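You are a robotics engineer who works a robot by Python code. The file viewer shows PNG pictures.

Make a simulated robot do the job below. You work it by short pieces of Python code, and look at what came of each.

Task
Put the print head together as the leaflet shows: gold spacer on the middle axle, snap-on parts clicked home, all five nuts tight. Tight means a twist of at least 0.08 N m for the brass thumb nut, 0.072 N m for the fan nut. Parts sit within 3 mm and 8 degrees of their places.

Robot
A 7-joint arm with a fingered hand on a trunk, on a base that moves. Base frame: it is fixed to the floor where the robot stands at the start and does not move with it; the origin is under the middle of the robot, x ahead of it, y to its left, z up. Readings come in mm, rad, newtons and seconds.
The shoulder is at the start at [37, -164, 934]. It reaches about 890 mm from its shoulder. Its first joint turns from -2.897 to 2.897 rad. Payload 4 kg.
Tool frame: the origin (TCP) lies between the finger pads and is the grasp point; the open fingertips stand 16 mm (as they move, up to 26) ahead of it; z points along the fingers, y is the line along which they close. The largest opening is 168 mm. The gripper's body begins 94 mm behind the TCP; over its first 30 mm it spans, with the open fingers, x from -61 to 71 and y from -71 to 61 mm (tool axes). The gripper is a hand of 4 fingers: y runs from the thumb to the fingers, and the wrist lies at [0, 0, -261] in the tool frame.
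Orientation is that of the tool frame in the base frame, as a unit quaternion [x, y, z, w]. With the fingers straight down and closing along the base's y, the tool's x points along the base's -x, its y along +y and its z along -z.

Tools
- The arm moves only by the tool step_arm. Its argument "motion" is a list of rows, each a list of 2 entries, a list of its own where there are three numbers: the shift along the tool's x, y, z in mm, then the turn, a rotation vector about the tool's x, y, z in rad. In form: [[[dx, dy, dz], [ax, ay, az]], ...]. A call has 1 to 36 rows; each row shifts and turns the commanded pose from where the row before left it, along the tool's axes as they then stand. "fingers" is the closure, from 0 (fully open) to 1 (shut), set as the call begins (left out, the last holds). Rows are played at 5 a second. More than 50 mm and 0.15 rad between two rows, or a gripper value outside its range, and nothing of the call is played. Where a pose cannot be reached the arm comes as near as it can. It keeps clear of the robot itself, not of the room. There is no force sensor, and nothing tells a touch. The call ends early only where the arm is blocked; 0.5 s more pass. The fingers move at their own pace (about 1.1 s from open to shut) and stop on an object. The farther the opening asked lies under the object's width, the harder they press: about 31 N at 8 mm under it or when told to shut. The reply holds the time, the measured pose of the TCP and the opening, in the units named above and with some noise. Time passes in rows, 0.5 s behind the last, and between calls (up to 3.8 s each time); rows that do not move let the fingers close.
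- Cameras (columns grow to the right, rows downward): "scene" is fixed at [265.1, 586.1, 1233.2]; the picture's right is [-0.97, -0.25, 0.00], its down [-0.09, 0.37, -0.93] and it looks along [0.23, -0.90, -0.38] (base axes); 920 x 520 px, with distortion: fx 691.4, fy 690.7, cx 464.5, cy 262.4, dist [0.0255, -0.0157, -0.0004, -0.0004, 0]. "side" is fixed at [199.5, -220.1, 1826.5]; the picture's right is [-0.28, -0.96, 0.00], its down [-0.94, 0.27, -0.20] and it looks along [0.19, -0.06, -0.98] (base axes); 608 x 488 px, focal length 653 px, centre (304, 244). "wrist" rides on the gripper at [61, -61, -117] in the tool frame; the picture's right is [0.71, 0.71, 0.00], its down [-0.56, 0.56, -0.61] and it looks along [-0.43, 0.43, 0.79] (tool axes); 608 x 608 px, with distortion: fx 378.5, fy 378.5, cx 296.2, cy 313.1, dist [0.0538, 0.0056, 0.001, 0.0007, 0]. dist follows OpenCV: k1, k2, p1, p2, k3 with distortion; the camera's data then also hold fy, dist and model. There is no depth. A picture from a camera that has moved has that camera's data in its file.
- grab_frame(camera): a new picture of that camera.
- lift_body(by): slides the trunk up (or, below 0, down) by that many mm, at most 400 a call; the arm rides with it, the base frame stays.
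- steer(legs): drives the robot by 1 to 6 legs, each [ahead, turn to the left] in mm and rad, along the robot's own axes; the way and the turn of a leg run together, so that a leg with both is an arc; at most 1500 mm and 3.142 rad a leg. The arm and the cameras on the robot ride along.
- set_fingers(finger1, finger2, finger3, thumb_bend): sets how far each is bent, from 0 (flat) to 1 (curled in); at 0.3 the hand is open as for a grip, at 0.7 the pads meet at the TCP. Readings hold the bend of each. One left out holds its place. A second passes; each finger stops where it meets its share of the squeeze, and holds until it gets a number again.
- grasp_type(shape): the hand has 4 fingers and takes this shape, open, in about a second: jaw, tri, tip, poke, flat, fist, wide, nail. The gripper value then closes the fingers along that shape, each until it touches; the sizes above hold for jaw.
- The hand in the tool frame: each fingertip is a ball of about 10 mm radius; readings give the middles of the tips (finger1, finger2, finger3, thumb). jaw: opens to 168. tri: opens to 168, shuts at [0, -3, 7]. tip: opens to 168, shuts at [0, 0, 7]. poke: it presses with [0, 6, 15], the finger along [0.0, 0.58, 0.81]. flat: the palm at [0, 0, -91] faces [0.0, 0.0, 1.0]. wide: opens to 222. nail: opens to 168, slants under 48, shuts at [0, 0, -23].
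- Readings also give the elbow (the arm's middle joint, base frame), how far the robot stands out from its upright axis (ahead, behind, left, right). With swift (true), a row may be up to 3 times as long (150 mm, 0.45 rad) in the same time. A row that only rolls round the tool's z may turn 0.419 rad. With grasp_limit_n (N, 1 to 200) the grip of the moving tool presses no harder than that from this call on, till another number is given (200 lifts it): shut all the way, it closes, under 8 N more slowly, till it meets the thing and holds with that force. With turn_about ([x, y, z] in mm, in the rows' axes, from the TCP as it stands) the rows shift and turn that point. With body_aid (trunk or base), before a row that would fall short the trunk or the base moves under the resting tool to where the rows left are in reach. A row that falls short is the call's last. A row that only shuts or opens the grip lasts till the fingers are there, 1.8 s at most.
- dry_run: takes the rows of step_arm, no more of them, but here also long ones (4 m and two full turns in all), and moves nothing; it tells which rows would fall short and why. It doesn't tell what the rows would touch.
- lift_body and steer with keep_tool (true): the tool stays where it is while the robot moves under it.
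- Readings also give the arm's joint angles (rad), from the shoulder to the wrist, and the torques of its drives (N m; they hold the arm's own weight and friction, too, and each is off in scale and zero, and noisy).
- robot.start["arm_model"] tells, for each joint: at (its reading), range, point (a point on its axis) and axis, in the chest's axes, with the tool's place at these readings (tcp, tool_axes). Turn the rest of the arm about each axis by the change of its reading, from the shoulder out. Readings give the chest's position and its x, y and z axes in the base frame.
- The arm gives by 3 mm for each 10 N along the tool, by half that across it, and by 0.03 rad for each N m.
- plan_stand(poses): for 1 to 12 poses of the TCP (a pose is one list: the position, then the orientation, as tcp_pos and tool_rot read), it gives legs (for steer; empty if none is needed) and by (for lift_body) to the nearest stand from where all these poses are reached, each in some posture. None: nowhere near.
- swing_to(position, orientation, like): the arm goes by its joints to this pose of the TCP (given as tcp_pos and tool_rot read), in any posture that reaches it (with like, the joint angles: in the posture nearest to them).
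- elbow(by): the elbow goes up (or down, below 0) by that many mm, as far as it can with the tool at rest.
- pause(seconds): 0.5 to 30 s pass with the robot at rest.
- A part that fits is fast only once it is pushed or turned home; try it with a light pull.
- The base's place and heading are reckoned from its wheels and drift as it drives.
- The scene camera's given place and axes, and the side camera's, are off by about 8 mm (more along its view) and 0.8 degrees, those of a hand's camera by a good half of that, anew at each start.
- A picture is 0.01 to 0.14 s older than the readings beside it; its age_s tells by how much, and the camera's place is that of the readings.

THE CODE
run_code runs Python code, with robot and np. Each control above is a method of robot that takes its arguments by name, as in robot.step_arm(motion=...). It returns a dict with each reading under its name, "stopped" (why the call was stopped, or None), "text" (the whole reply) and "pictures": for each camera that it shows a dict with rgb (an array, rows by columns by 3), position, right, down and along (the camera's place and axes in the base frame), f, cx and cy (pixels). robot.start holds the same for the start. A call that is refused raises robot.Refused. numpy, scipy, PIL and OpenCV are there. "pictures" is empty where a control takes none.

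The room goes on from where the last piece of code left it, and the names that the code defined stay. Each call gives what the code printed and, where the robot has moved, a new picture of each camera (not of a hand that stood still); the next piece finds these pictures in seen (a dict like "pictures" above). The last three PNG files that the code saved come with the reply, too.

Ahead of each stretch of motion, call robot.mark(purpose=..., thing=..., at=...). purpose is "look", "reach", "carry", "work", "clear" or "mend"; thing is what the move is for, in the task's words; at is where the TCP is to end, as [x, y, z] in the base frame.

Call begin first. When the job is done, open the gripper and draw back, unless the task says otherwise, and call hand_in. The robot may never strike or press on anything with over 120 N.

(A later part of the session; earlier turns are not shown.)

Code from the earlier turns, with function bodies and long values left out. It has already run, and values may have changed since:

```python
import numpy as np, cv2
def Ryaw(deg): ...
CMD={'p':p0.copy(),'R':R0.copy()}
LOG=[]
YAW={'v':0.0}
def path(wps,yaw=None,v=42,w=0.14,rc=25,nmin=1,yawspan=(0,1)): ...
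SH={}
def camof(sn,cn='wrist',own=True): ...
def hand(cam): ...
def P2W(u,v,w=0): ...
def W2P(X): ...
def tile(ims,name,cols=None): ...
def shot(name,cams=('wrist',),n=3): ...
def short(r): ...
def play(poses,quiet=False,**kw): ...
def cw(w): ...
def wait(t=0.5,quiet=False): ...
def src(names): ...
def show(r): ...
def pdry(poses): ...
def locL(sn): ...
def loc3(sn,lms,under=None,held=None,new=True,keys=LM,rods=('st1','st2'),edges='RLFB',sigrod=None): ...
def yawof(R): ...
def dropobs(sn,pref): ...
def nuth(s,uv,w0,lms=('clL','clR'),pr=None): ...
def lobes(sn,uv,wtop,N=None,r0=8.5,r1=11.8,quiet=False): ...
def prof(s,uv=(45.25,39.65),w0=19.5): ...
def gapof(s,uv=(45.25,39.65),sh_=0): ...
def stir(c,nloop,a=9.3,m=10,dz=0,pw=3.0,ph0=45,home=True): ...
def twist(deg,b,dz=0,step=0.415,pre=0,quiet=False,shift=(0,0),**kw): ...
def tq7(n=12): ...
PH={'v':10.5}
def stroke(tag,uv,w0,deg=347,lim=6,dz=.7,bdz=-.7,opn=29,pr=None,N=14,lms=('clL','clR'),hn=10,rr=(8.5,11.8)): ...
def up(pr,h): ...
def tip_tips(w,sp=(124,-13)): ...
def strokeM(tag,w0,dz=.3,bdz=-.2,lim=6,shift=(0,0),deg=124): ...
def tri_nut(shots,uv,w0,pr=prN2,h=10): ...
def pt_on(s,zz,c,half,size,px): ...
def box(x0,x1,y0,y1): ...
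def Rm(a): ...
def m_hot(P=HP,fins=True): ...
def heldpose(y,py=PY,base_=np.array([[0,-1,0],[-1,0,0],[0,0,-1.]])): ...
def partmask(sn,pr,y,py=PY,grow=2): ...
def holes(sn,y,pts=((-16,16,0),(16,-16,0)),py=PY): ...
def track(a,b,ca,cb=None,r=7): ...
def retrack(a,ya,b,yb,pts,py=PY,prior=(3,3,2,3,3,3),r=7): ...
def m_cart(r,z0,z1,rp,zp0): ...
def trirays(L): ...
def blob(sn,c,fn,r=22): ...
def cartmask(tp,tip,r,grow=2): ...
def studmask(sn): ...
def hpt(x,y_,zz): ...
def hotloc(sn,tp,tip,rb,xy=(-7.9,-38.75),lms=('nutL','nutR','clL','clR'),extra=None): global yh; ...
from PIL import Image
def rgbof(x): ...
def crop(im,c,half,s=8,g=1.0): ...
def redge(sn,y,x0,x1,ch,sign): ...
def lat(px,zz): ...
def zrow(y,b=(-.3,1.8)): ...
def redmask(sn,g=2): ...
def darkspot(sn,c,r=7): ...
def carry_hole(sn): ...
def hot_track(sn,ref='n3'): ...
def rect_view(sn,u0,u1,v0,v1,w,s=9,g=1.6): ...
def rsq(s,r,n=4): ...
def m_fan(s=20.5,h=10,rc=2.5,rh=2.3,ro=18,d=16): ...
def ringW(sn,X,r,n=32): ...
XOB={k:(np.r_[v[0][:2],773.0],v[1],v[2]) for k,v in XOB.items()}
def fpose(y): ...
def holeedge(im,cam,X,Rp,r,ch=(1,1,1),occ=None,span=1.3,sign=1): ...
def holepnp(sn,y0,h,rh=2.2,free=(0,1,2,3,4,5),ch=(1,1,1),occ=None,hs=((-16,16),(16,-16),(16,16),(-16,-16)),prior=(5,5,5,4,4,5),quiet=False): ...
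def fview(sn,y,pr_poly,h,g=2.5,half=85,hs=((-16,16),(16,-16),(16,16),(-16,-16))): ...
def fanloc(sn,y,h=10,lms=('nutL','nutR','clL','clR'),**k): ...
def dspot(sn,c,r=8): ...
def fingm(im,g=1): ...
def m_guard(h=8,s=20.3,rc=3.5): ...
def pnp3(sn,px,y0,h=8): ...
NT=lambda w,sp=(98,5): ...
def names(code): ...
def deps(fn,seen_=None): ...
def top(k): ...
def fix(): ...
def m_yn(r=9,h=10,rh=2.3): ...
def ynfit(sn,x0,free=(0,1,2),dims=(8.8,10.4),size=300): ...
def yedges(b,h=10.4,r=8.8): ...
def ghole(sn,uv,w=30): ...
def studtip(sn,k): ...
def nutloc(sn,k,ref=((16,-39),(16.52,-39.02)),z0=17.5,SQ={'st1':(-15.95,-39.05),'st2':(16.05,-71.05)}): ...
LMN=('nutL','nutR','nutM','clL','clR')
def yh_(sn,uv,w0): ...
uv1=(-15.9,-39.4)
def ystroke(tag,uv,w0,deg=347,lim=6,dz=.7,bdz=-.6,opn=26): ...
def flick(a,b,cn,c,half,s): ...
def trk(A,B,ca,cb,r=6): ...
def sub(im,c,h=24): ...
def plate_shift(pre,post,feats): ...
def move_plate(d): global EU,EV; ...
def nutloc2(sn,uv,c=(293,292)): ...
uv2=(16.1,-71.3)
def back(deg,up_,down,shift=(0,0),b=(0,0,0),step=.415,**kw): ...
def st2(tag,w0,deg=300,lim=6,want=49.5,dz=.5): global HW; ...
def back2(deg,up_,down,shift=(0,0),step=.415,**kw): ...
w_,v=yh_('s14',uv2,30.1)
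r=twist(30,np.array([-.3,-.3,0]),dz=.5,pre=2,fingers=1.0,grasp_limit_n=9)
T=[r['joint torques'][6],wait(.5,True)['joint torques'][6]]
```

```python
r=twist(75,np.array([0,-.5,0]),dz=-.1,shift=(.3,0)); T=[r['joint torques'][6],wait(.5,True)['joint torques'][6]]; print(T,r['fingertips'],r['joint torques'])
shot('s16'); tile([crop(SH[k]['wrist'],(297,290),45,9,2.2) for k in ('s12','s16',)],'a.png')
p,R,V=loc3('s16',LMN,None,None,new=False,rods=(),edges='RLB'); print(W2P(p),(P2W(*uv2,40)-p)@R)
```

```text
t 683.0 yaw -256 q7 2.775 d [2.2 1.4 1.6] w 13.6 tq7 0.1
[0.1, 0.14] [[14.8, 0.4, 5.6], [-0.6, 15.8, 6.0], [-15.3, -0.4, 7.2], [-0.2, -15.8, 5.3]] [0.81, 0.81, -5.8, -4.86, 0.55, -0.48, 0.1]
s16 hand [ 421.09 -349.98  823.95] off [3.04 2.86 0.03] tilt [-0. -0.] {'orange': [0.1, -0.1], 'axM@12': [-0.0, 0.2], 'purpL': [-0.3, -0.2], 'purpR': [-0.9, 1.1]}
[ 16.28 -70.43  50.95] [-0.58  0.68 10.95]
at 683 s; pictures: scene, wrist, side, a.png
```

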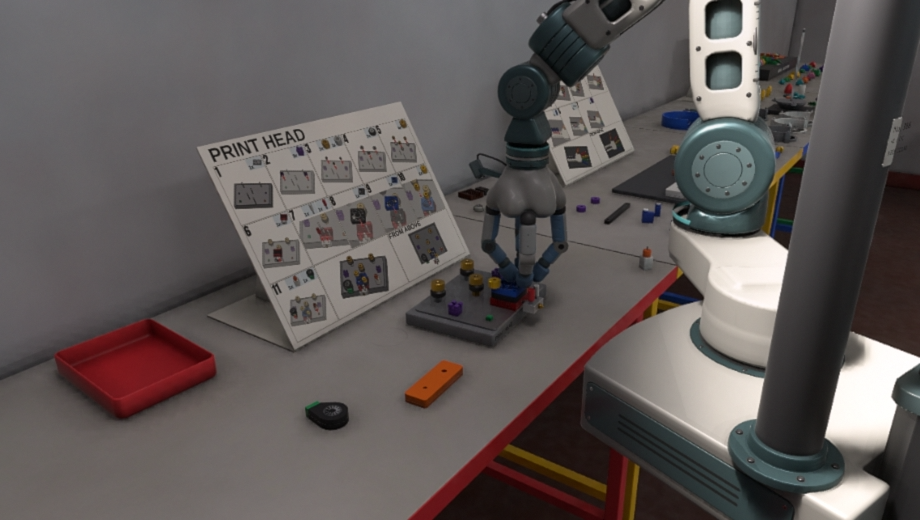

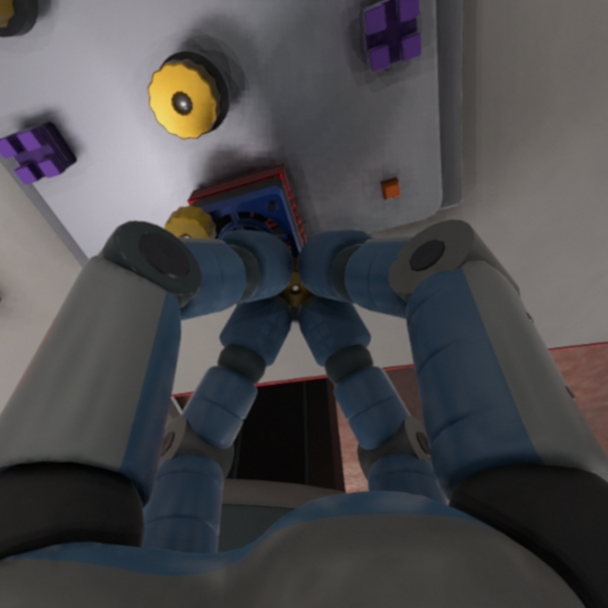

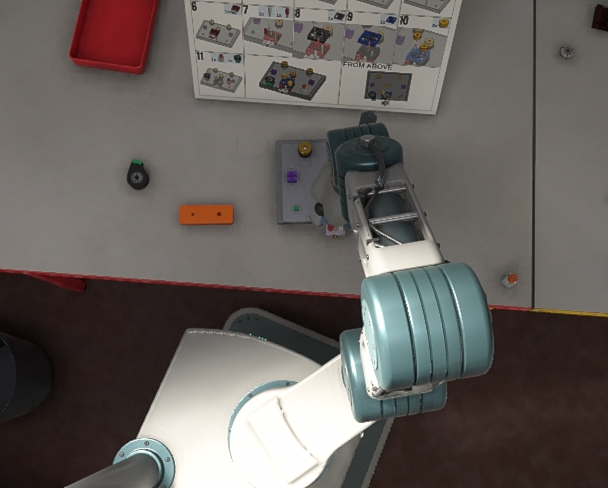

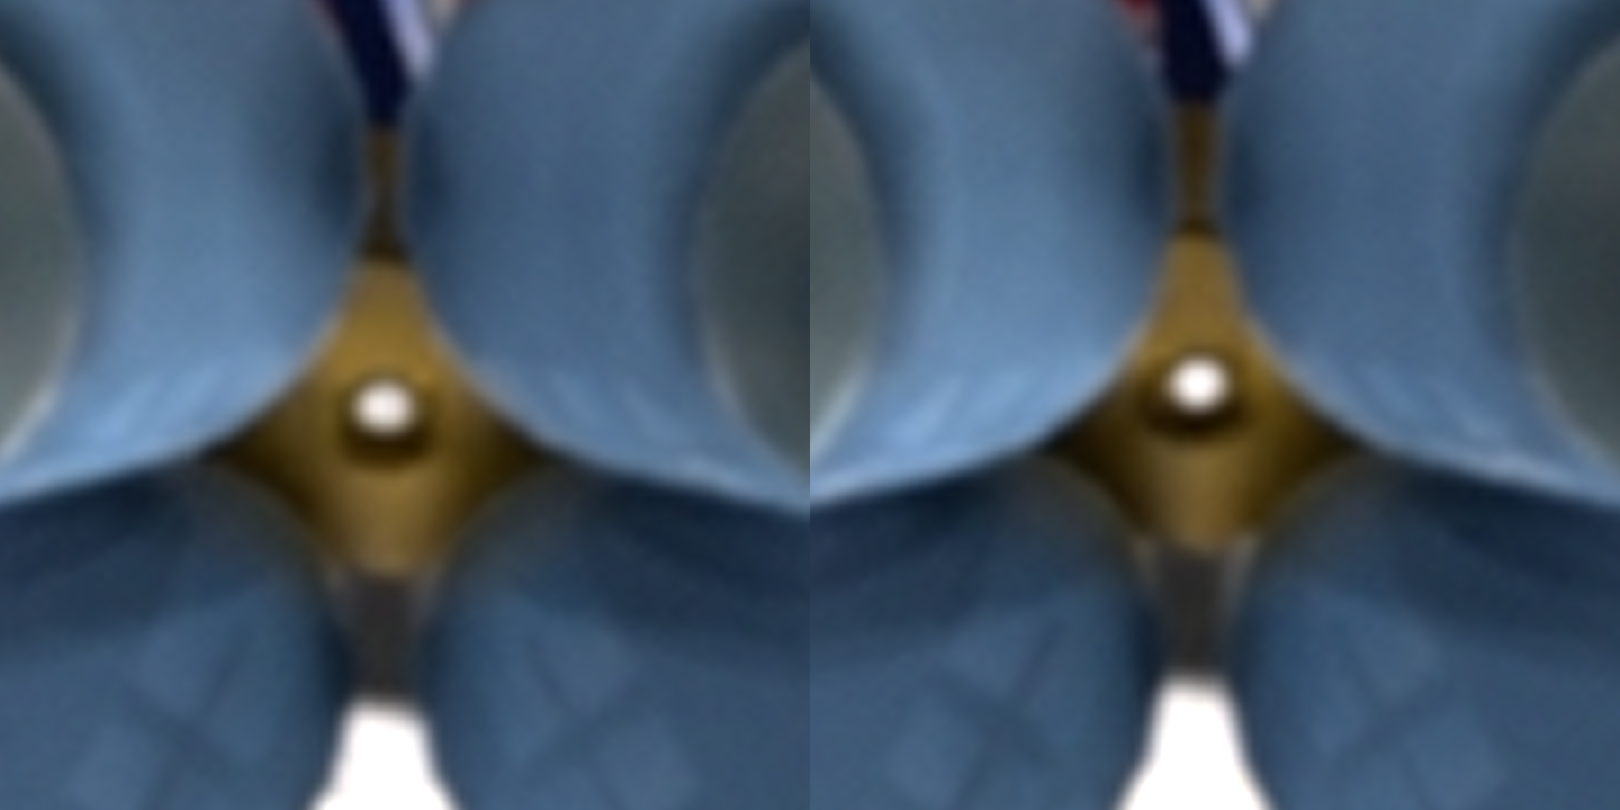

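```python
r=twist(-15,np.zeros(3),dz=-.2,pre=1,shift=(.4,0),fingers=cw(23),grasp_limit_n=30)
r=twist(27,np.zeros(3),dz=.9,pre=2,fingers=1.0,grasp_limit_n=12); T=[r['joint torques'][6]]+[wait(.5,True)['joint torques'][6] for i in range(1)]; print(T,r['fingertips'],r['joint torques'])
shot('s17'); tile([crop(SH[k]['wrist'],(297,290),45,9,2.2) for k in ('s16','s17',)],'a.png')
p,R,V=loc3('s17',LMN,None,None,new=False,rods=(),edges='RLB'); print(W2P(p),(P2W(*uv2,40)-p)@R)
```

```text
t 685.0 yaw -241 q7 2.522 d [ 2.6  0.6 -0. ] w 22.0 tq7 -0.04
t 686.8 yaw -268 q7 2.969 d [2.5 0.5 0.8] w 12.6 tq7 0.3
[0.3, 0.27] [[14.8, -0.3, 6.3], [0.0, 15.6, 5.9], [-16.3, -0.5, 6.9], [-0.4, -12.9, 6.1]] [0.22, 0.51, -5.93, -3.97, 0.15, -0.13, 0.3]
s17 hand [ 421.42 -350.16  822.07] off [ 2.96  2.67 -1.15] tilt [ 3. -2.] {'orange': [0.7, 0.1], 'axM@12': [0.7, -0.5], 'purpL': [-0.4, -1.0], 'purpR': [-0.4, 0.2]}
[ 16.37 -70.07  49.07] [-0.63  1.13  9.07]
at 687 s; pictures: scene, wrist, side, a.png
```

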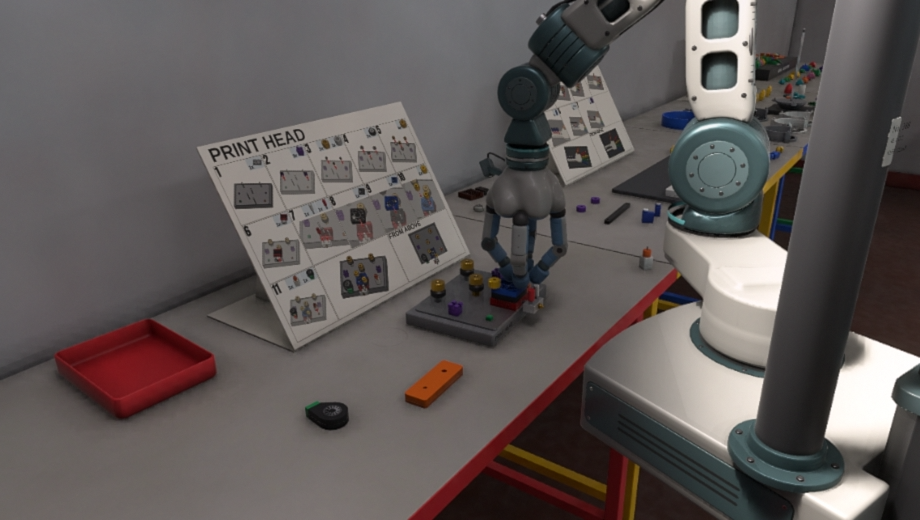

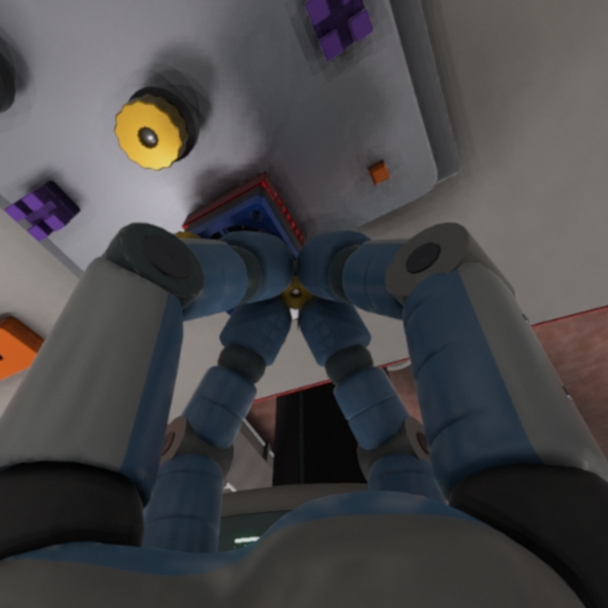

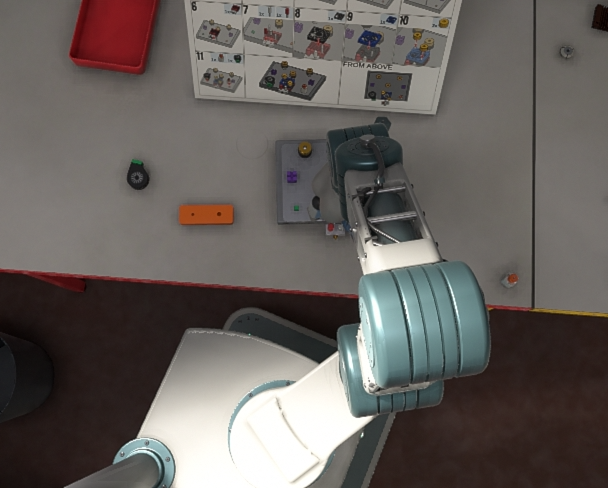

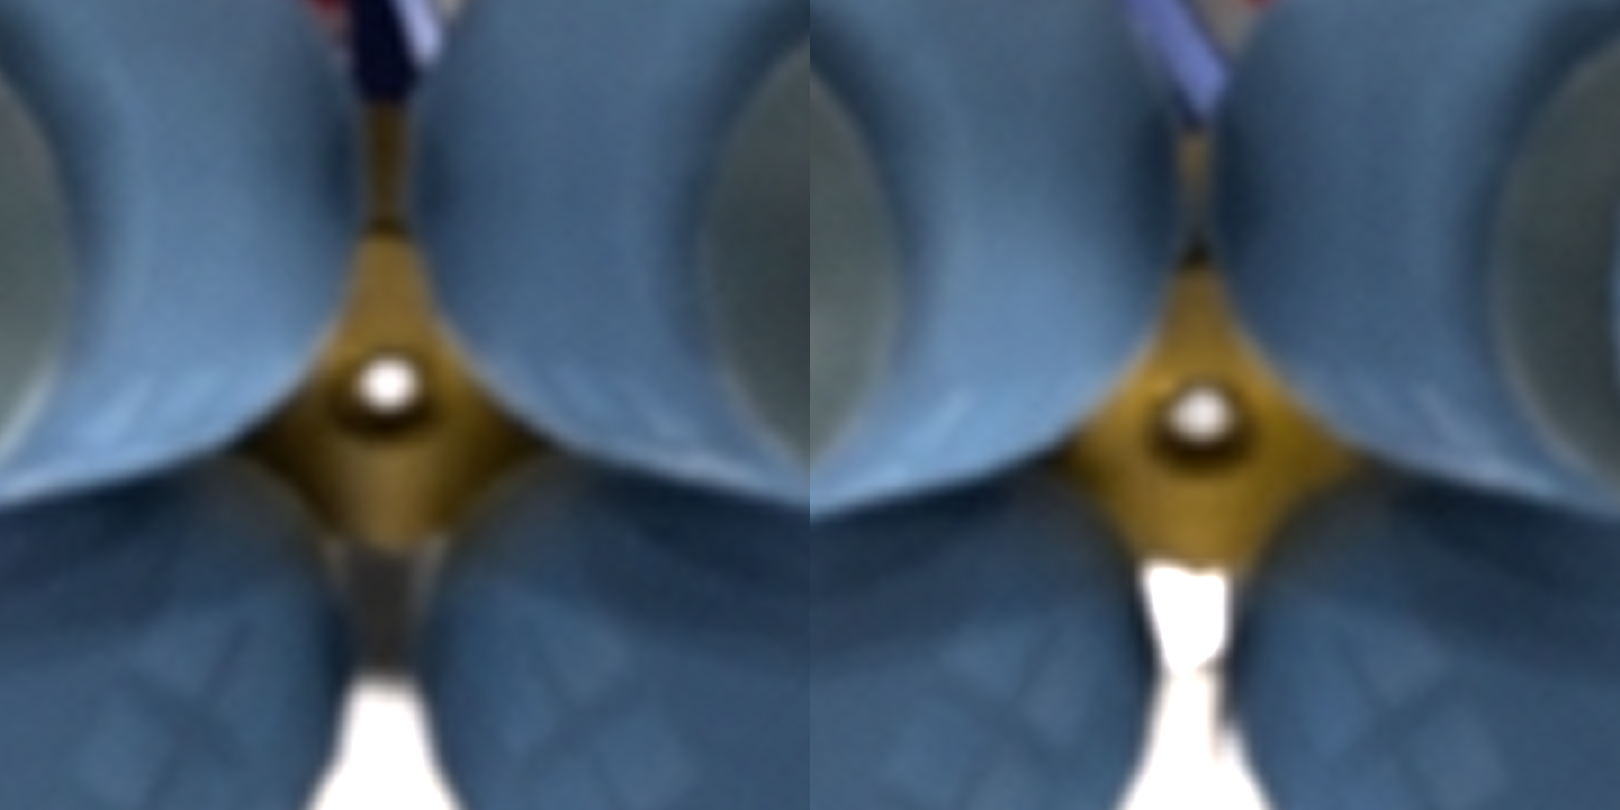

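```python
XOB['yn2M']=(P2W(*uv2,0),9,40.7)
for k in ('r14','r15','s4','s5','s8','s9','s10','s11','s14'): print(k,(hand(camof(k))[0]-SH[k]['log']['cmd'][0]).round(1))
yw=-232; tgt=P2W(-15.9,-39.2,49.6)-Ryaw(yw)@np.array([-.25,.75,0])-np.array([1.7,2.2,-2.4])
poses,y1=path([CMD['p']+[0,0,17],tgt+[0,0,15],tgt],yaw=yw,rc=6,nmin=9,v=20,yawspan=(.22,.75))
print([W2P(p+[1.7,2.2,-2.4]).round().tolist() for p,R in poses])
robot.mark(purpose='work',thing='fan nut',at=[float(v) for v in tgt])
print(pdry(poses))
r=play(poses,fingers=cw(26),grasp_limit_n=30); YAW['v']=y1
shot('s18'); w_,v=yh_('s18',uv1,30.1); PH['v']=lobes('s18',uv1,w_+10.4,N=14,r0=7.3,r1=10.5)
tile([crop(SH['s18']['wrist'],(297,285),100,4,1.8),v],'a.png')
```

```text
r14 [ 1.3  1.4 -2.4]
r15 [ 1.7  2.4 -2.4]
s4 [ 1.   3.5 -2.3]
s5 [ 1.1  2.6 -2.5]
s8 [ 2.1  2.6 -2.8]
s9 [ 2.3  1.9 -2.8]
s10 [ 2.5  2.4 -2.6]
s11 [ 2.2  3.  -2.2]
s14 [ 3.3  3.7 -3.3]
[[17.0, -71.0, 51.0], [17.0, -71.0, 57.0], [15.0, -69.0, 64.0], [9.0, -63.0, 65.0], [3.0, -58.0, 65.0], [-2.0, -52.0, 65.0], [-8.0, -47.0, 65.0], [-14.0, -41.0, 64.0], [-16.0, -39.0, 58.0], [-16.0, -39.0, 52.0], [-16.0, -39.0, 50.0]]
every row is in reach
t 689.7 stopped None tcp [ 460.4 -329.6  823.8] d [ 1.8 -0.7 -1.2] w 26.2 bend [0.64, 0.64, 0.64, 0.64] 
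   tips [[22.7, -0.1, 6.6], [-0.6, 22.1, 5.7], [-23.7, 0.3, 6.7], [0.3, -22.7, 6.9]] tq [1.01, 0.09, -8.22, -4.69, -0.04, -0.18, -0.02]
s18 nut base 30.45 tcp w 50.44 cmd w 52.00 stud in hand [-0.88  1.54 11.99]
s18 lobes 14 amp 0.11 phase 18.0 r,du,dv [ 8.51 -0.06 -0.05] n 180
at 690 s; pictures: scene, wrist, side, a.png
```

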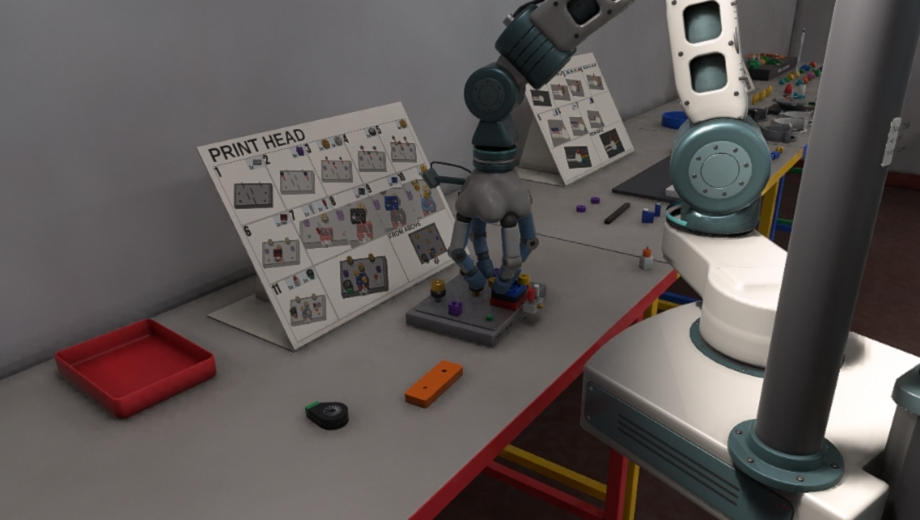

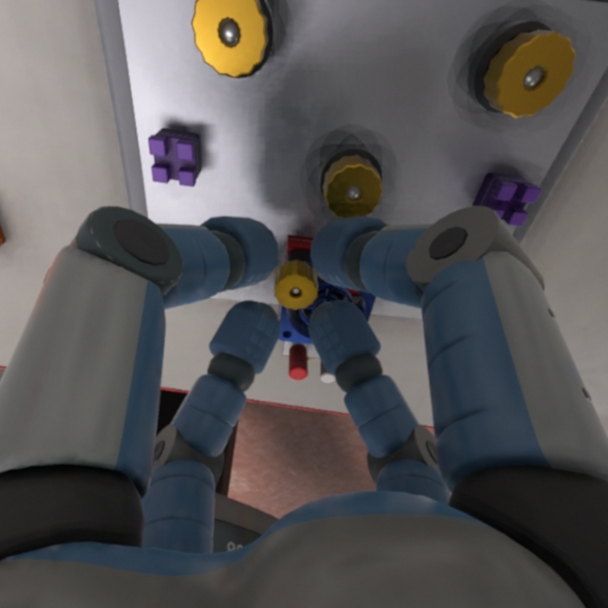

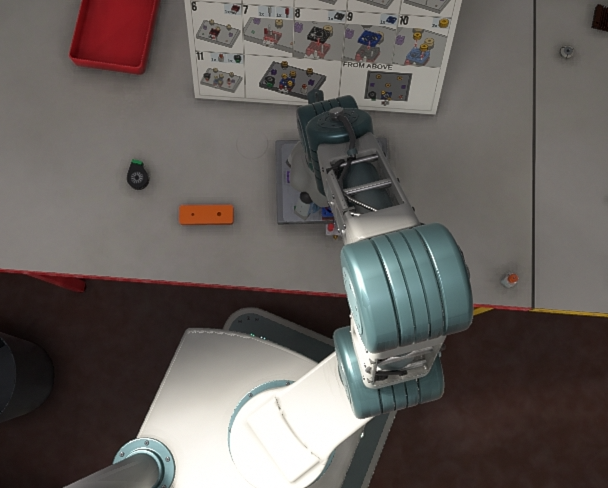

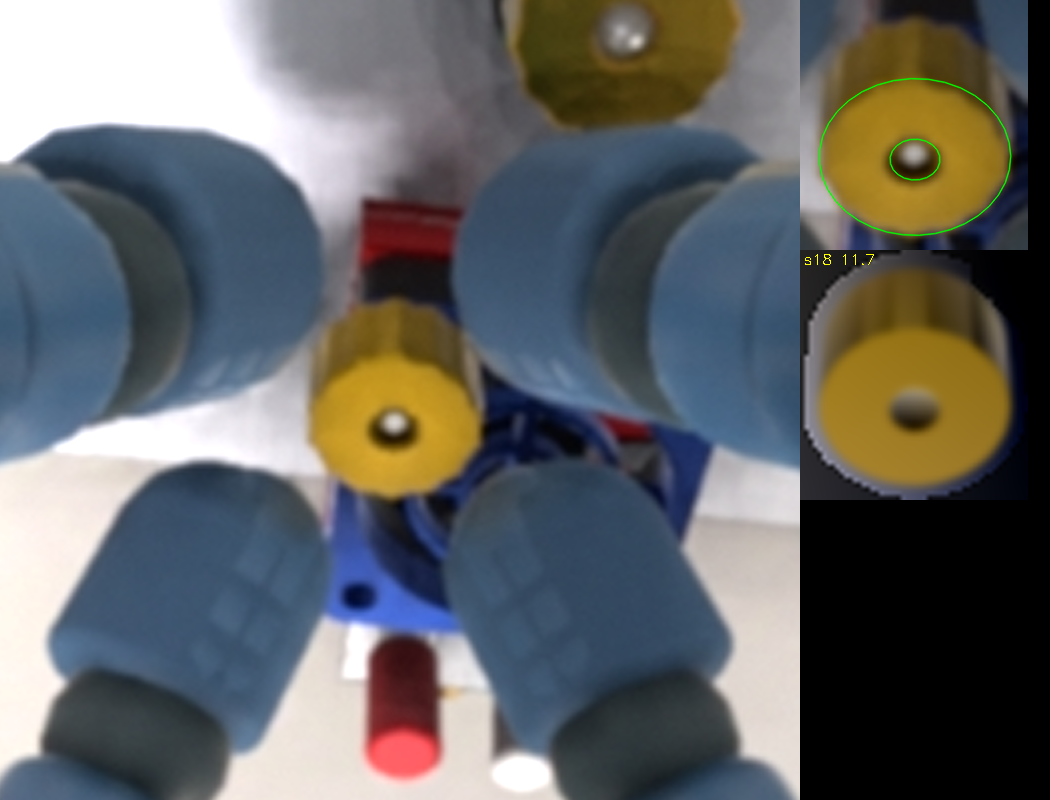

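```python
tgt=CMD['p']+CMD['R']@np.array([-0.5,0.6,0])+[0,0,-1.4]
robot.mark(purpose='work',thing='fan nut',at=[float(v) for v in tgt])
ps,y=path([tgt],None,nmin=1); r=play(ps)
r=twist(27,np.zeros(3),dz=.9,pre=2,fingers=1.0,grasp_limit_n=12)
r=wait(.5)
shot('s19',cams=('wrist',))
```

```text
t 690.3 stopped None tcp [ 461.3 -329.5  822.8] d [ 3.5 -0.7 -0.8] w 26.2 bend [0.64, 0.64, 0.64, 0.64] 
   tips [[22.7, -0.1, 6.6], [-0.6, 22.1, 5.7], [-23.7, 0.3, 6.7], [0.3, -22.7, 6.9]] tq [0.35, -0.21, -7.92, -4.69, 0.1, -0.12, 0.0]
t 692.2 yaw -259 q7 2.911 d [0.1 0.1 3. ] w 13.6 tq7 0.0
t 692.7 stopped None tcp [ 458.2 -328.5  827.8] d [0.4 0.3 5.1] w 13.1 bend [0.7, 0.71, 0.69, 0.68] 
   tips [[10.5, -0.2, 4.9], [0.2, 9.6, 3.0], [-12.4, 0.6, 5.2], [-0.5, -10.2, 3.2]] tq [0.45, 0.27, -4.24, -2.52, 0.46, -0.42, 0.0]
at 693 s; pictures: scene, wrist, side
```

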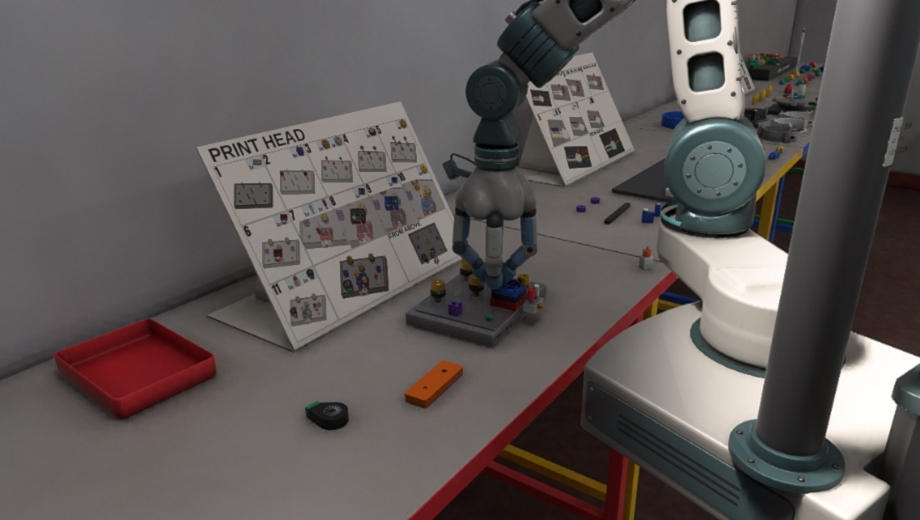

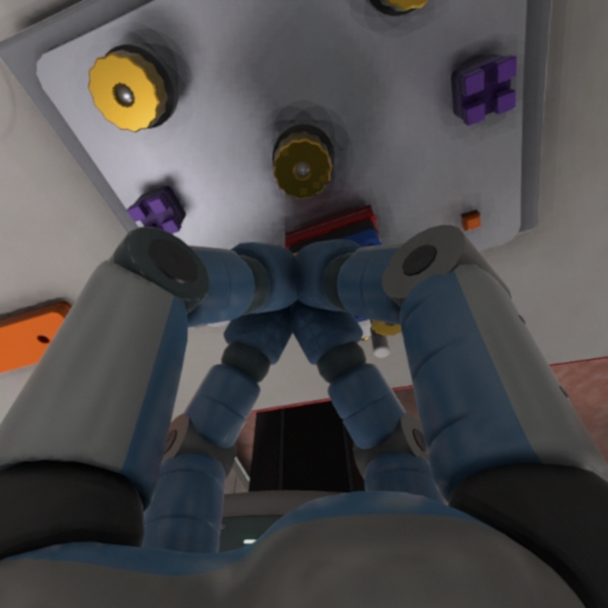

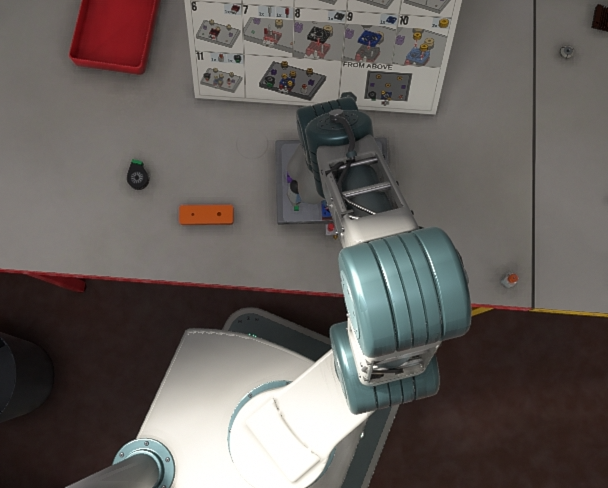

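```python
for l in LOG[-52:]:
    r=l['r']; T=np.array(r['fingertips']); print(r['time_s'],W2P(l['cmd'][0]).round(1),'rd',np.round(np.array(r['tcp_pos'])-l['cmd'][0],1),'w',r['grip_width'],'tz',T[:,2],'r',np.hypot(T[:,0],T[:,1]).round(1),'tq',r['joint torques'][2],r['joint torques'][6],'q7',r['joint angles'][6])
p,R,V=loc3('s19',LMN,None,None,new=False,rods=(),edges='RLB'); print(W2P(p), ((P2W(-15.9,-39.4,40)-p)@R).round(2))
```

```text
568.3 [158.9  74.3  15.2] rd [ 0.2 -1.6 -0.6] w 13.3 tz [7.  5.6 6.3 5. ] r [14.4 17.1 15.7 16.1] tq -14.0 -0.04 q7 -2.496
570.6 [-15.6 -35.8  63.3] rd [-2.9 -2.2 -1.3] w 13.3 tz [7.  5.6 6.3 5. ] r [14.4 17.1 15.7 16.1] tq -9.42 0.01 q7 -2.71
571.4 [-16.2 -36.1  61.5] rd [-0.7 -2.1  0.2] w 13.4 tz [7.  5.6 6.3 5. ] r [14.4 17.1 15.7 16.1] tq -9.43 -0.02 q7 -2.716
572.9 [-16.2 -36.5  56.9] rd [-1.8 -1.4 -2.4] w 13.3 tz [7.  5.6 6.3 5. ] r [14.4 17.1 15.7 16.1] tq -9.24 -0.02 q7 -2.714
574.0 [-16.2 -36.7  52.9] rd [-0.6 -1.3 -0. ] w 13.2 tz [7.  5.6 7.2 5. ] r [14.4 17.1 15.9 16.1] tq -9.86 -0.01 q7 -2.714
578.8 [-16.3 -36.6  50.9] rd [-1.2 -0.2  0.1] w 13.9 tz [5.7 6.4 6.  5. ] r [14.6 15.3 16.1 16.1] tq -4.84 0.02 q7 3.018
583.3 [-16.2 -36.7  51.6] rd [-0.7 -0.2 -2.1] w 26.7 tz [6.1 6.5 6.3 6.9] r [22.3 22.8 23.4 22. ] tq -8.58 -0.03 q7 -2.735
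587.7 [-16.3 -36.6  50.9] rd [-1.  -0.2 -1.7] w 12.9 tz [6.4 6.7 5.9 6.3] r [14.9 17.5 17.  14. ] tq -5.61 0.02 q7 3.023
592.2 [-16.2 -36.7  51.5] rd [-2.2 -1.2 -0.6] w 25.8 tz [7.2 7.1 7.2 6.7] r [22.3 21.4 23.2 22.5] tq -8.5 0.03 q7 -2.733
597.0 [-16.3 -36.6  50.8] rd [-1.9 -1.  -0. ] w 12.9 tz [4.8 6.6 5.2 5.4] r [13.2 14.2 14.1 11.8] tq -5.63 -0.01 q7 3.005
601.4 [-16.2 -36.7  51.4] rd [-1.5 -0.5 -0.5] w 26.8 tz [5.8 5.8 5.5 4.9] r [22.2 21.5 22.6 22.1] tq -8.47 0.04 q7 -2.73
605.9 [-16.3 -36.6  50.5] rd [-2.1  0.3 -0.9] w 13.6 tz [4.8 6.4 6.  6.2] r [14.1 14.6 15.5 13.4] tq -5.15 0.03 q7 3.012
610.4 [-16.2 -36.7  51.1] rd [ 1.6  1.6 -1.6] w 25.0 tz [7.  6.4 6.6 6.8] r [23.1 22.8 21.7 23. ] tq -8.0 -0.15 q7 -2.73
614.0 [-16.3 -36.6  50.2] rd [-3.9 -1.8  1.1] w 9.4 tz [4.7 6.7 7.3 5.7] r [14.5 12.7 12.  10.5] tq -5.83 0.01 q7 1.508
615.1 [-14.4 -38.6  60.3] rd [ 1.7 -1.1 -2. ] w 29.8 tz [5.8 7.5 7.6 6.5] r [24.2 23.8 25.5 23.9] tq -6.19 0.03 q7 1.513
618.0 [-13.2 -38.4  60.3] rd [ 1.9 -0.8 -2.9] w 30.2 tz [6.3 7.5 7.6 6.5] r [25.2 23.8 25.5 23.9] tq -8.65 0.02 q7 -2.733
619.1 [-13.3 -39.   51.7] rd [ 0.8 -0.6 -1.3] w 27.3 tz [7.  7.2 6.8 6.3] r [22.1 21.7 21.9 21.7] tq -8.21 -0.03 q7 -2.726
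621.6 [-13.7 -40.3  50.9] rd [ 2.  -1.3  0.2] w 12.9 tz [6.2 5.5 6.2 5.9] r [14.6 13.8 13.5 14.2] tq -5.88 0.11 q7 -0.738
622.1 [-13.7 -40.3  50.9] rd [ 1.8 -1.4  0.3] w 12.2 tz [6.2 5.5 5.5 5.9] r [14.6 13.8 14.2 14.2] tq -5.8 0.13 q7 -0.74
622.6 [-13.7 -40.3  50.9] rd [ 1.9 -1.4  0.5] w 11.7 tz [6.2 5.5 5.5 5.9] r [14.6 13.8 14.2 14.2] tq -5.97 0.14 q7 -0.74
626.4 [287.7  35.8   4.5] rd [-0.1 -1.   0.3] w 31.7 tz [6.8 5.4 6.1 5.9] r [23.8 23.5 23.8 24.6] tq -15.16 -0.01 q7 -2.436
627.7 [287.6  34.9  -8.1] rd [ 1.3 -0.1  2.5] w 31.5 tz [5.9 5.5 6.1 5.9] r [24.1 22.2 23.8 24.6] tq -12.88 0.01 q7 -2.435
630.7 [284.4  34.1  14.2] rd [-0.8 -1.8 -0.1] w 16.6 tz [6.5 6.4 6.5 5.4] r [15.9 15.5 16.  17.7] tq -14.35 -0.01 q7 -2.431
633.3 [ 17.5 -71.8  63.6] rd [-0.7 -0.1 -1.4] w 16.6 tz [6.5 6.4 6.5 5.4] r [15.9 15.5 16.  17.7] tq -7.97 -0.05 q7 -2.67
633.9 [ 19.1 -72.1  61.6] rd [ 0.5  0.  -0.6] w 16.6 tz [6.5 6.4 6.5 5.4] r [15.9 15.5 16.  17.7] tq -7.75 -0.04 q7 -2.677
635.7 [ 18.8 -72.2  53.2] rd [ 0.9  0.1 -1.4] w 16.5 tz [6.5 6.4 6.5 5.4] r [15.9 15.5 16.  17.7] tq -8.54 -0.05 q7 -2.677
639.2 [ 19.5 -72.6  51.7] rd [ 1.5 -0.9 -1.6] w 16.5 tz [7.  6.4 6.5 4.8] r [15.8 15.5 16.  16.6] tq -5.75 0.03 q7 3.025
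643.7 [ 19.3 -71.9  52.4] rd [ 1.   0.9 -0.5] w 24.1 tz [6.7 5.6 7.3 6.9] r [20.6 21.1 20.5 22.2] tq -8.04 0.03 q7 -2.161
647.9 [ 19.2 -72.2  52.4] rd [ 0.9  0.6 -0.8] w 13.8 tz [6.5 5.3 5.9 6.1] r [16.2 15.7 16.  15.1] tq -6.53 -0.03 q7 3.011
652.6 [ 19.5 -72.4  52.6] rd [ 0.8 -0.3 -2.3] w 24.8 tz [7.7 6.1 7.5 5.9] r [20.7 20.9 20.6 21.4] tq -7.5 -0.04 q7 -2.162
656.8 [ 19.4 -72.7  52.6] rd [ 1.1 -0.1 -2.8] w 13.7 tz [7.1 6.3 6.7 6.2] r [15.9 16.  16.3 16. ] tq -5.69 -0.03 q7 3.011
661.4 [ 19.2 -72.9  52.6] rd [ 1.5  0.3 -0.4] w 22.8 tz [7.6 6.6 6.5 6.9] r [20.7 22.1 22.1 20.7] tq -7.88 0.02 q7 -2.159
665.6 [ 19.1 -73.2  52.1] rd [ 1.9 -0.3 -0.2] w 11.7 tz [6.7 6.3 7.3 6.8] r [15.1 15.  16.1 15.4] tq -5.51 0.01 q7 3.011
670.3 [ 19.5 -73.   52.1] rd [ 1.5  0.8 -0.2] w 24.3 tz [5.9 6.3 6.1 6.9] r [21.1 21.6 21.8 22.4] tq -7.58 0.03 q7 -2.159
670.6 [ 20.  -72.6  51.3] rd [ 2.6  0.5 -0.9] w 24.3 tz [5.9 6.3 6.1 6.9] r [21.1 21.6 21.8 22.4] tq -7.45 -0.03 q7 -2.162
673.1 [ 20.1 -72.4  51. ] rd [ 2.3  0.8 -0.7] w 13.6 tz [5.9 6.1 5.8 6.3] r [14.9 16.  15.7 15.2] tq -7.72 0.02 q7 -0.328
674.6 [ 20.2 -72.6  50.8] rd [ 1.9  1.5 -1. ] w 13.7 tz [5.9 6.1 5.8 7.2] r [14.9 16.  15.7 15.3] tq -6.66 0.03 q7 1.236
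675.9 [ 20.1 -72.7  50.5] rd [2.4 0.4 0.3] w 13.6 tz [5.9 6.1 5.8 7.2] r [14.9 16.  15.7 15.3] tq -5.88 0.05 q7 2.789
676.8 [ 20.  -72.7  50.5] rd [2.4 0.1 0.5] w 13.6 tz [5.9 6.1 5.8 7.2] r [14.9 16.  15.7 15.3] tq -5.16 0.08 q7 3.009
677.3 [ 20.  -72.7  50.5] rd [2.5 0.2 0.4] w 13.6 tz [5.9 6.1 5.8 7.2] r [14.9 16.  15.7 15.3] tq -5.13 0.04 q7 3.009
679.7 [ 19.9 -72.3  51.3] rd [ 2.3  0.5 -0.8] w 23.5 tz [7.3 7.3 6.6 6.7] r [22.4 20.7 20.6 20.9] tq -6.77 0.02 q7 0.956
681.2 [ 20.1 -72.4  50.8] rd [ 3.3  0.7 -0.9] w 13.9 tz [6.3 6.1 7.2 5.4] r [16.  14.7 15.3 16.5] tq -7.81 0.06 q7 1.485
681.7 [ 20.1 -72.4  50.8] rd [ 3.2  0.8 -0.7] w 13.5 tz [5.6 6.1 7.2 5.3] r [14.8 14.7 15.3 15.8] tq -7.4 0.02 q7 1.482
683.0 [ 19.8 -72.6  50.9] rd [2.2 1.4 1.6] w 13.6 tz [5.6 6.  7.2 5.3] r [14.8 15.8 15.3 15.8] tq -5.8 0.1 q7 2.775
683.5 [ 19.8 -72.6  50.9] rd [2.2 1.2 1.6] w 13.9 tz [5.6 8.1 7.  5.3] r [14.8 15.4 15.6 15.8] tq -5.88 0.14 q7 2.775
685.0 [ 19.7 -72.2  51.1] rd [ 2.6  0.6 -0. ] w 22.0 tz [6.7 7.  7.5 6.2] r [20.9 20.5 21.4 20.2] tq -6.51 -0.04 q7 2.522
686.8 [ 19.7 -72.2  50.2] rd [2.5 0.5 0.8] w 12.6 tz [6.3 5.9 6.9 6.1] r [14.8 15.6 16.3 12.9] tq -5.93 0.3 q7 2.969
687.3 [ 19.7 -72.2  50.2] rd [2.5 0.6 0.8] w 12.7 tz [6.3 6.4 6.9 6.1] r [14.8 16.8 16.3 12.9] tq -5.6 0.27 q7 2.976
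689.7 [-13.8 -39.6  52. ] rd [ 1.8 -0.7 -1.2] w 26.2 tz [6.6 5.7 6.7 6.9] r [22.7 22.1 23.7 22.7] tq -8.22 -0.02 q7 2.447
690.3 [-13.6 -40.4  50.6] rd [ 3.5 -0.7 -0.8] w 26.2 tz [6.6 5.7 6.7 6.9] r [22.7 22.1 23.7 22.7] tq -7.92 0.0 q7 2.452
692.2 [-13.6 -40.4  49.7] rd [0.1 0.1 3. ] w 13.6 tz [3.6 5.6 6.3 2.3] r [12.3 11.6 12.9  9.3] tq -4.09 0.0 q7 2.911
692.7 [-13.6 -40.4  49.7] rd [0.4 0.3 5.1] w 13.1 tz [4.9 3.  5.2 3.2] r [10.5  9.6 12.4 10.2] tq -4.24 0.0 q7 2.915
s19 hand [ 459.85 -326.04  825.79] off [2.03 2.8  3.09] tilt [ 5. -3.] {'orange': [0.5, -0.3], 'axL@12': [0.3, -0.4], 'axM@12': [-0.2, -0.5], 'purpL': [0.5, 2.7], 'purpR': [-0.3, 0.9]}
[-16.83 -39.14  52.79] [ 0.69  0.69 12.79]
at 693 s; pictures: none, as the robot has not moved
```

```python
robot.mark(purpose='mend',thing='fan nut',at=[float(v) for v in CMD['p']+[0,0,2.5]])
import inspect
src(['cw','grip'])
print(cw(26))
r=back2(45,6.0,3.5,fingers=cw(27),grasp_limit_n=30)
shot('s20',cams=('wrist',))
wb,v=yh_('s20',(-15.9,-39.4),30.4); ph=lobes('s20',(-15.9,-39.4),40.7,N=14)
```

```text
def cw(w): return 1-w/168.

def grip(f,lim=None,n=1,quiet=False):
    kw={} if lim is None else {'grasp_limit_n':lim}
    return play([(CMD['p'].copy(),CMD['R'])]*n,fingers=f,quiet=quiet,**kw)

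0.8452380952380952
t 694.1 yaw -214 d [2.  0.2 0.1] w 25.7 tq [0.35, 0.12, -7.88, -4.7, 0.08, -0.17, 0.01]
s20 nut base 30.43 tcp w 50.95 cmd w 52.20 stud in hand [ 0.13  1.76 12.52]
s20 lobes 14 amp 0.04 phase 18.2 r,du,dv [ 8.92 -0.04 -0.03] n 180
at 694 s; pictures: scene, wrist, side
```

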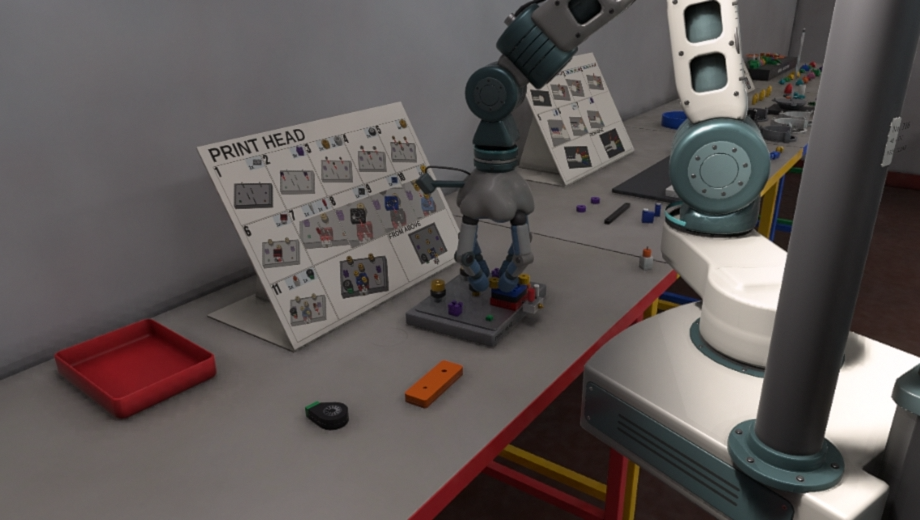

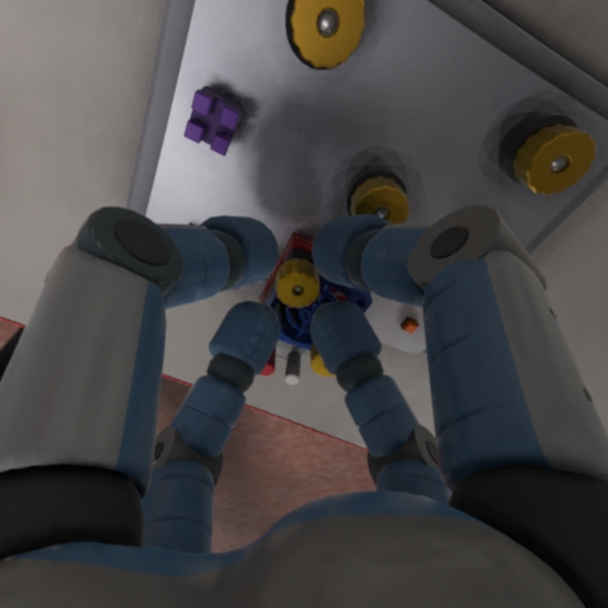

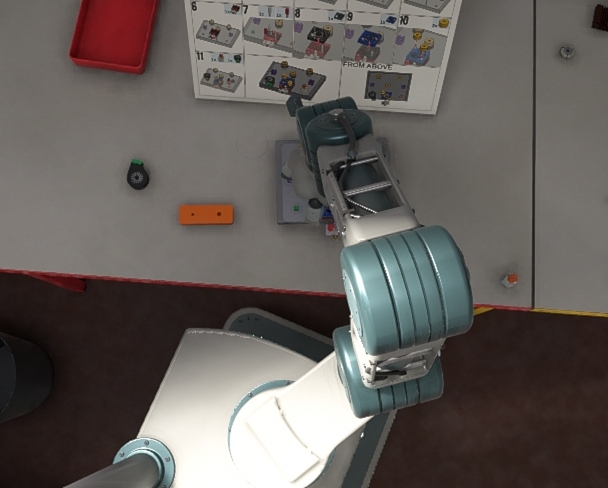

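```python
tgt=CMD['p']+CMD['R']@np.array([0.45,1.2,0])+[0,0,-1.2]
robot.mark(purpose='work',thing='fan nut',at=[float(v) for v in tgt])
ps,y=path([tgt],None,nmin=1); r=play(ps)
shot('s21',cams=('wrist',))
wb,v=yh_('s21',(-15.9,-39.4),30.4)
crop1=Image.fromarray(SH['s21']['wrist']['rgb'][190:400,195:405]).resize((840,840),Image.LANCZOS); crop1.save('c.png')
```

```text
t 694.6 stopped None tcp [ 459.6 -329.6  825.5] d [2.1 0.5 1.5] w 25.7 bend [0.64, 0.63, 0.64, 0.64] 
   tips [[22.4, -0.8, 7.1], [0.1, 23.9, 7.0], [-23.0, 0.3, 7.6], [0.1, -22.7, 6.4]] tq [0.7, 0.15, -7.83, -4.58, -0.02, -0.2, 0.01]
s21 nut base 30.35 tcp w 50.05 cmd w 51.00 stud in hand [-0.74  1.07 11.7 ]
at 695 s; pictures: scene, wrist, side, c.png
```

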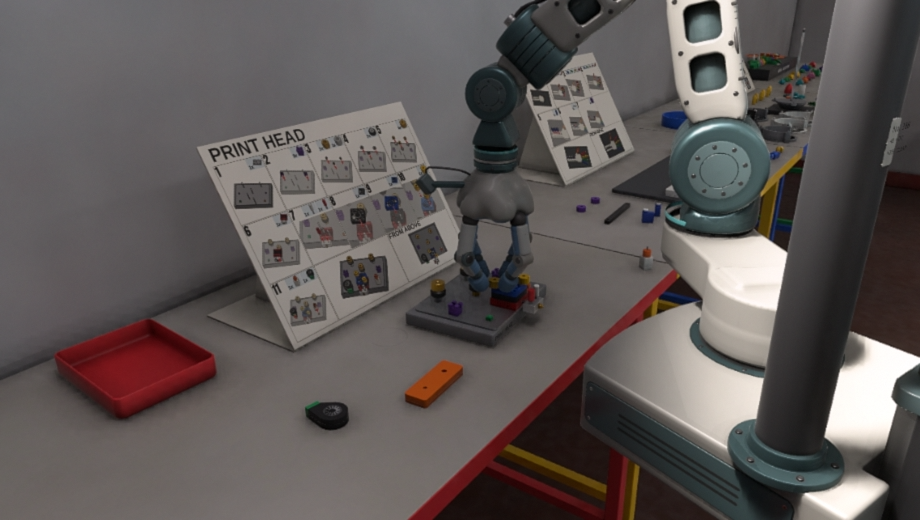

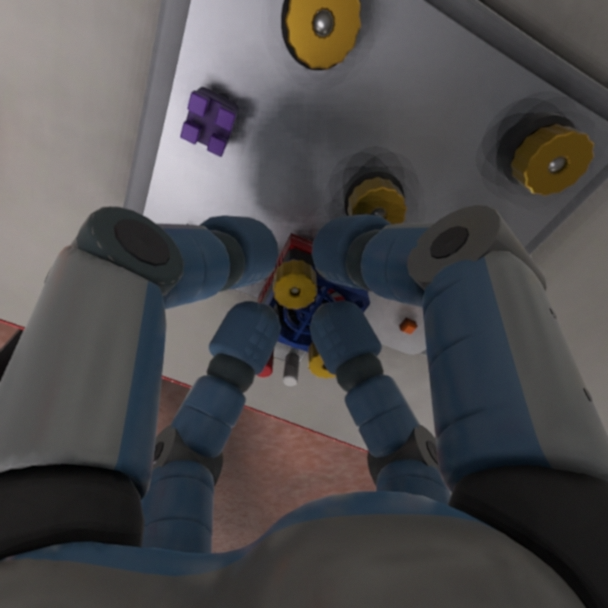

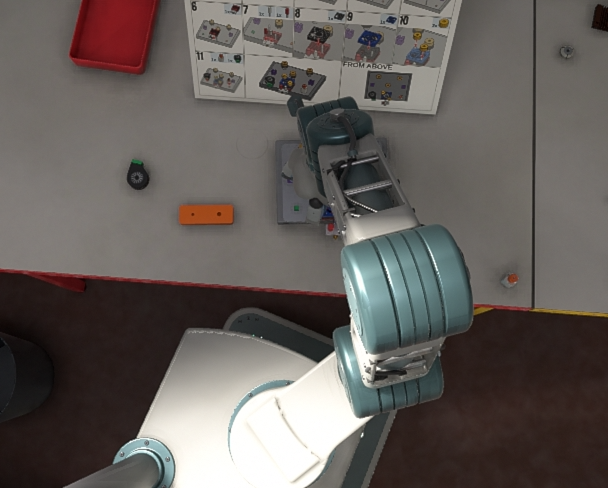

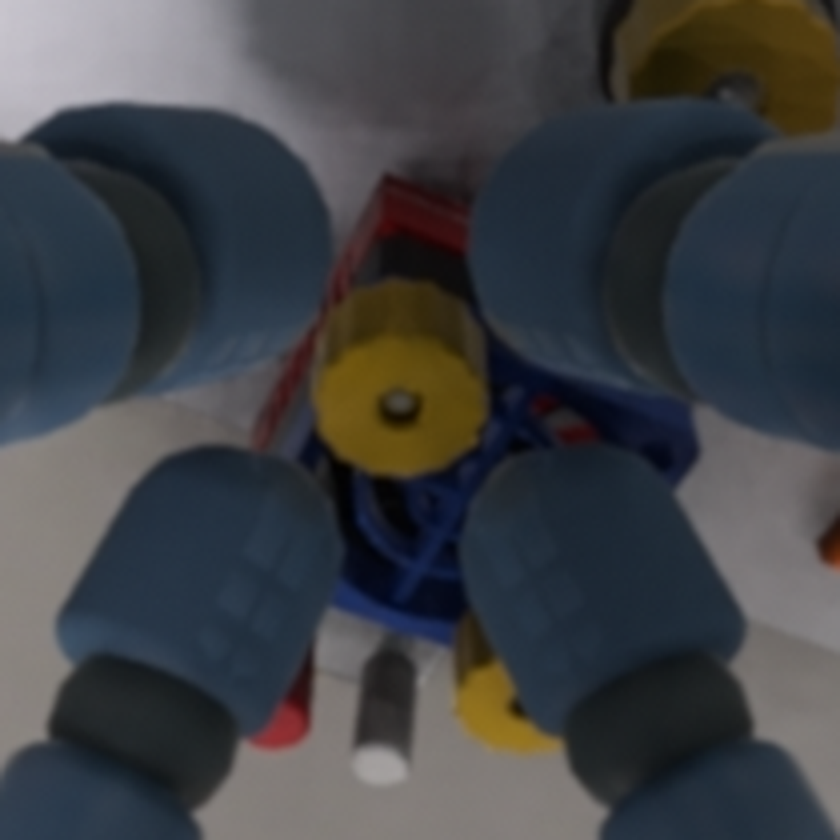

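```python
p1=CMD['p']+CMD['R']@np.array([-0.25,0.15,0])+[0,0,-.9]
r=play([(p1,CMD['R']),(p1,CMD['R']),(p1,CMD['R'])],fingers=1.0,grasp_limit_n=7)
T=np.array(r['fingertips']); rr=np.hypot(T[:,0],T[:,1]); print(rr)
if rr.mean()>14.3:
    r=twist(22,np.zeros(3),dz=.4)
    r=wait(.5)
shot('s22',cams=('wrist',))
p,R,V=loc3('s22',LMN,None,None,new=False,rods=(),edges='RLB'); print(W2P(p), ((P2W(-15.9,-39.4,40)-p)@R).round(2))
```

```text
t 696.1 stopped None tcp [ 460.3 -329.4  823.9] d [3.1 0.7 0.8] w 7.9 bend [0.68, 0.68, 0.68, 0.68] 
   tips [[13.9, -0.2, 7.1], [0.2, 13.8, 6.3], [-14.7, 0.6, 5.6], [-0.4, -13.5, 6.7]] tq [0.45, -0.11, -7.64, -4.65, -0.09, -0.01, -0.02]
[13.9  13.8  14.71 13.51]
s22 hand [ 460.52 -326.4   822.13] off [ 3.3   3.66 -0.98] tilt [ 3. -2.] {'axL@12': [1.6, -1.7], 'axR@12': [0.4, 0.8], 'axM@12': [-0.1, 0.3], 'purpL': [1.2, -1.8]}
[-16.66 -38.4   49.12] [-0.73  1.05  9.12]
at 696 s; pictures: scene, wrist, side
```

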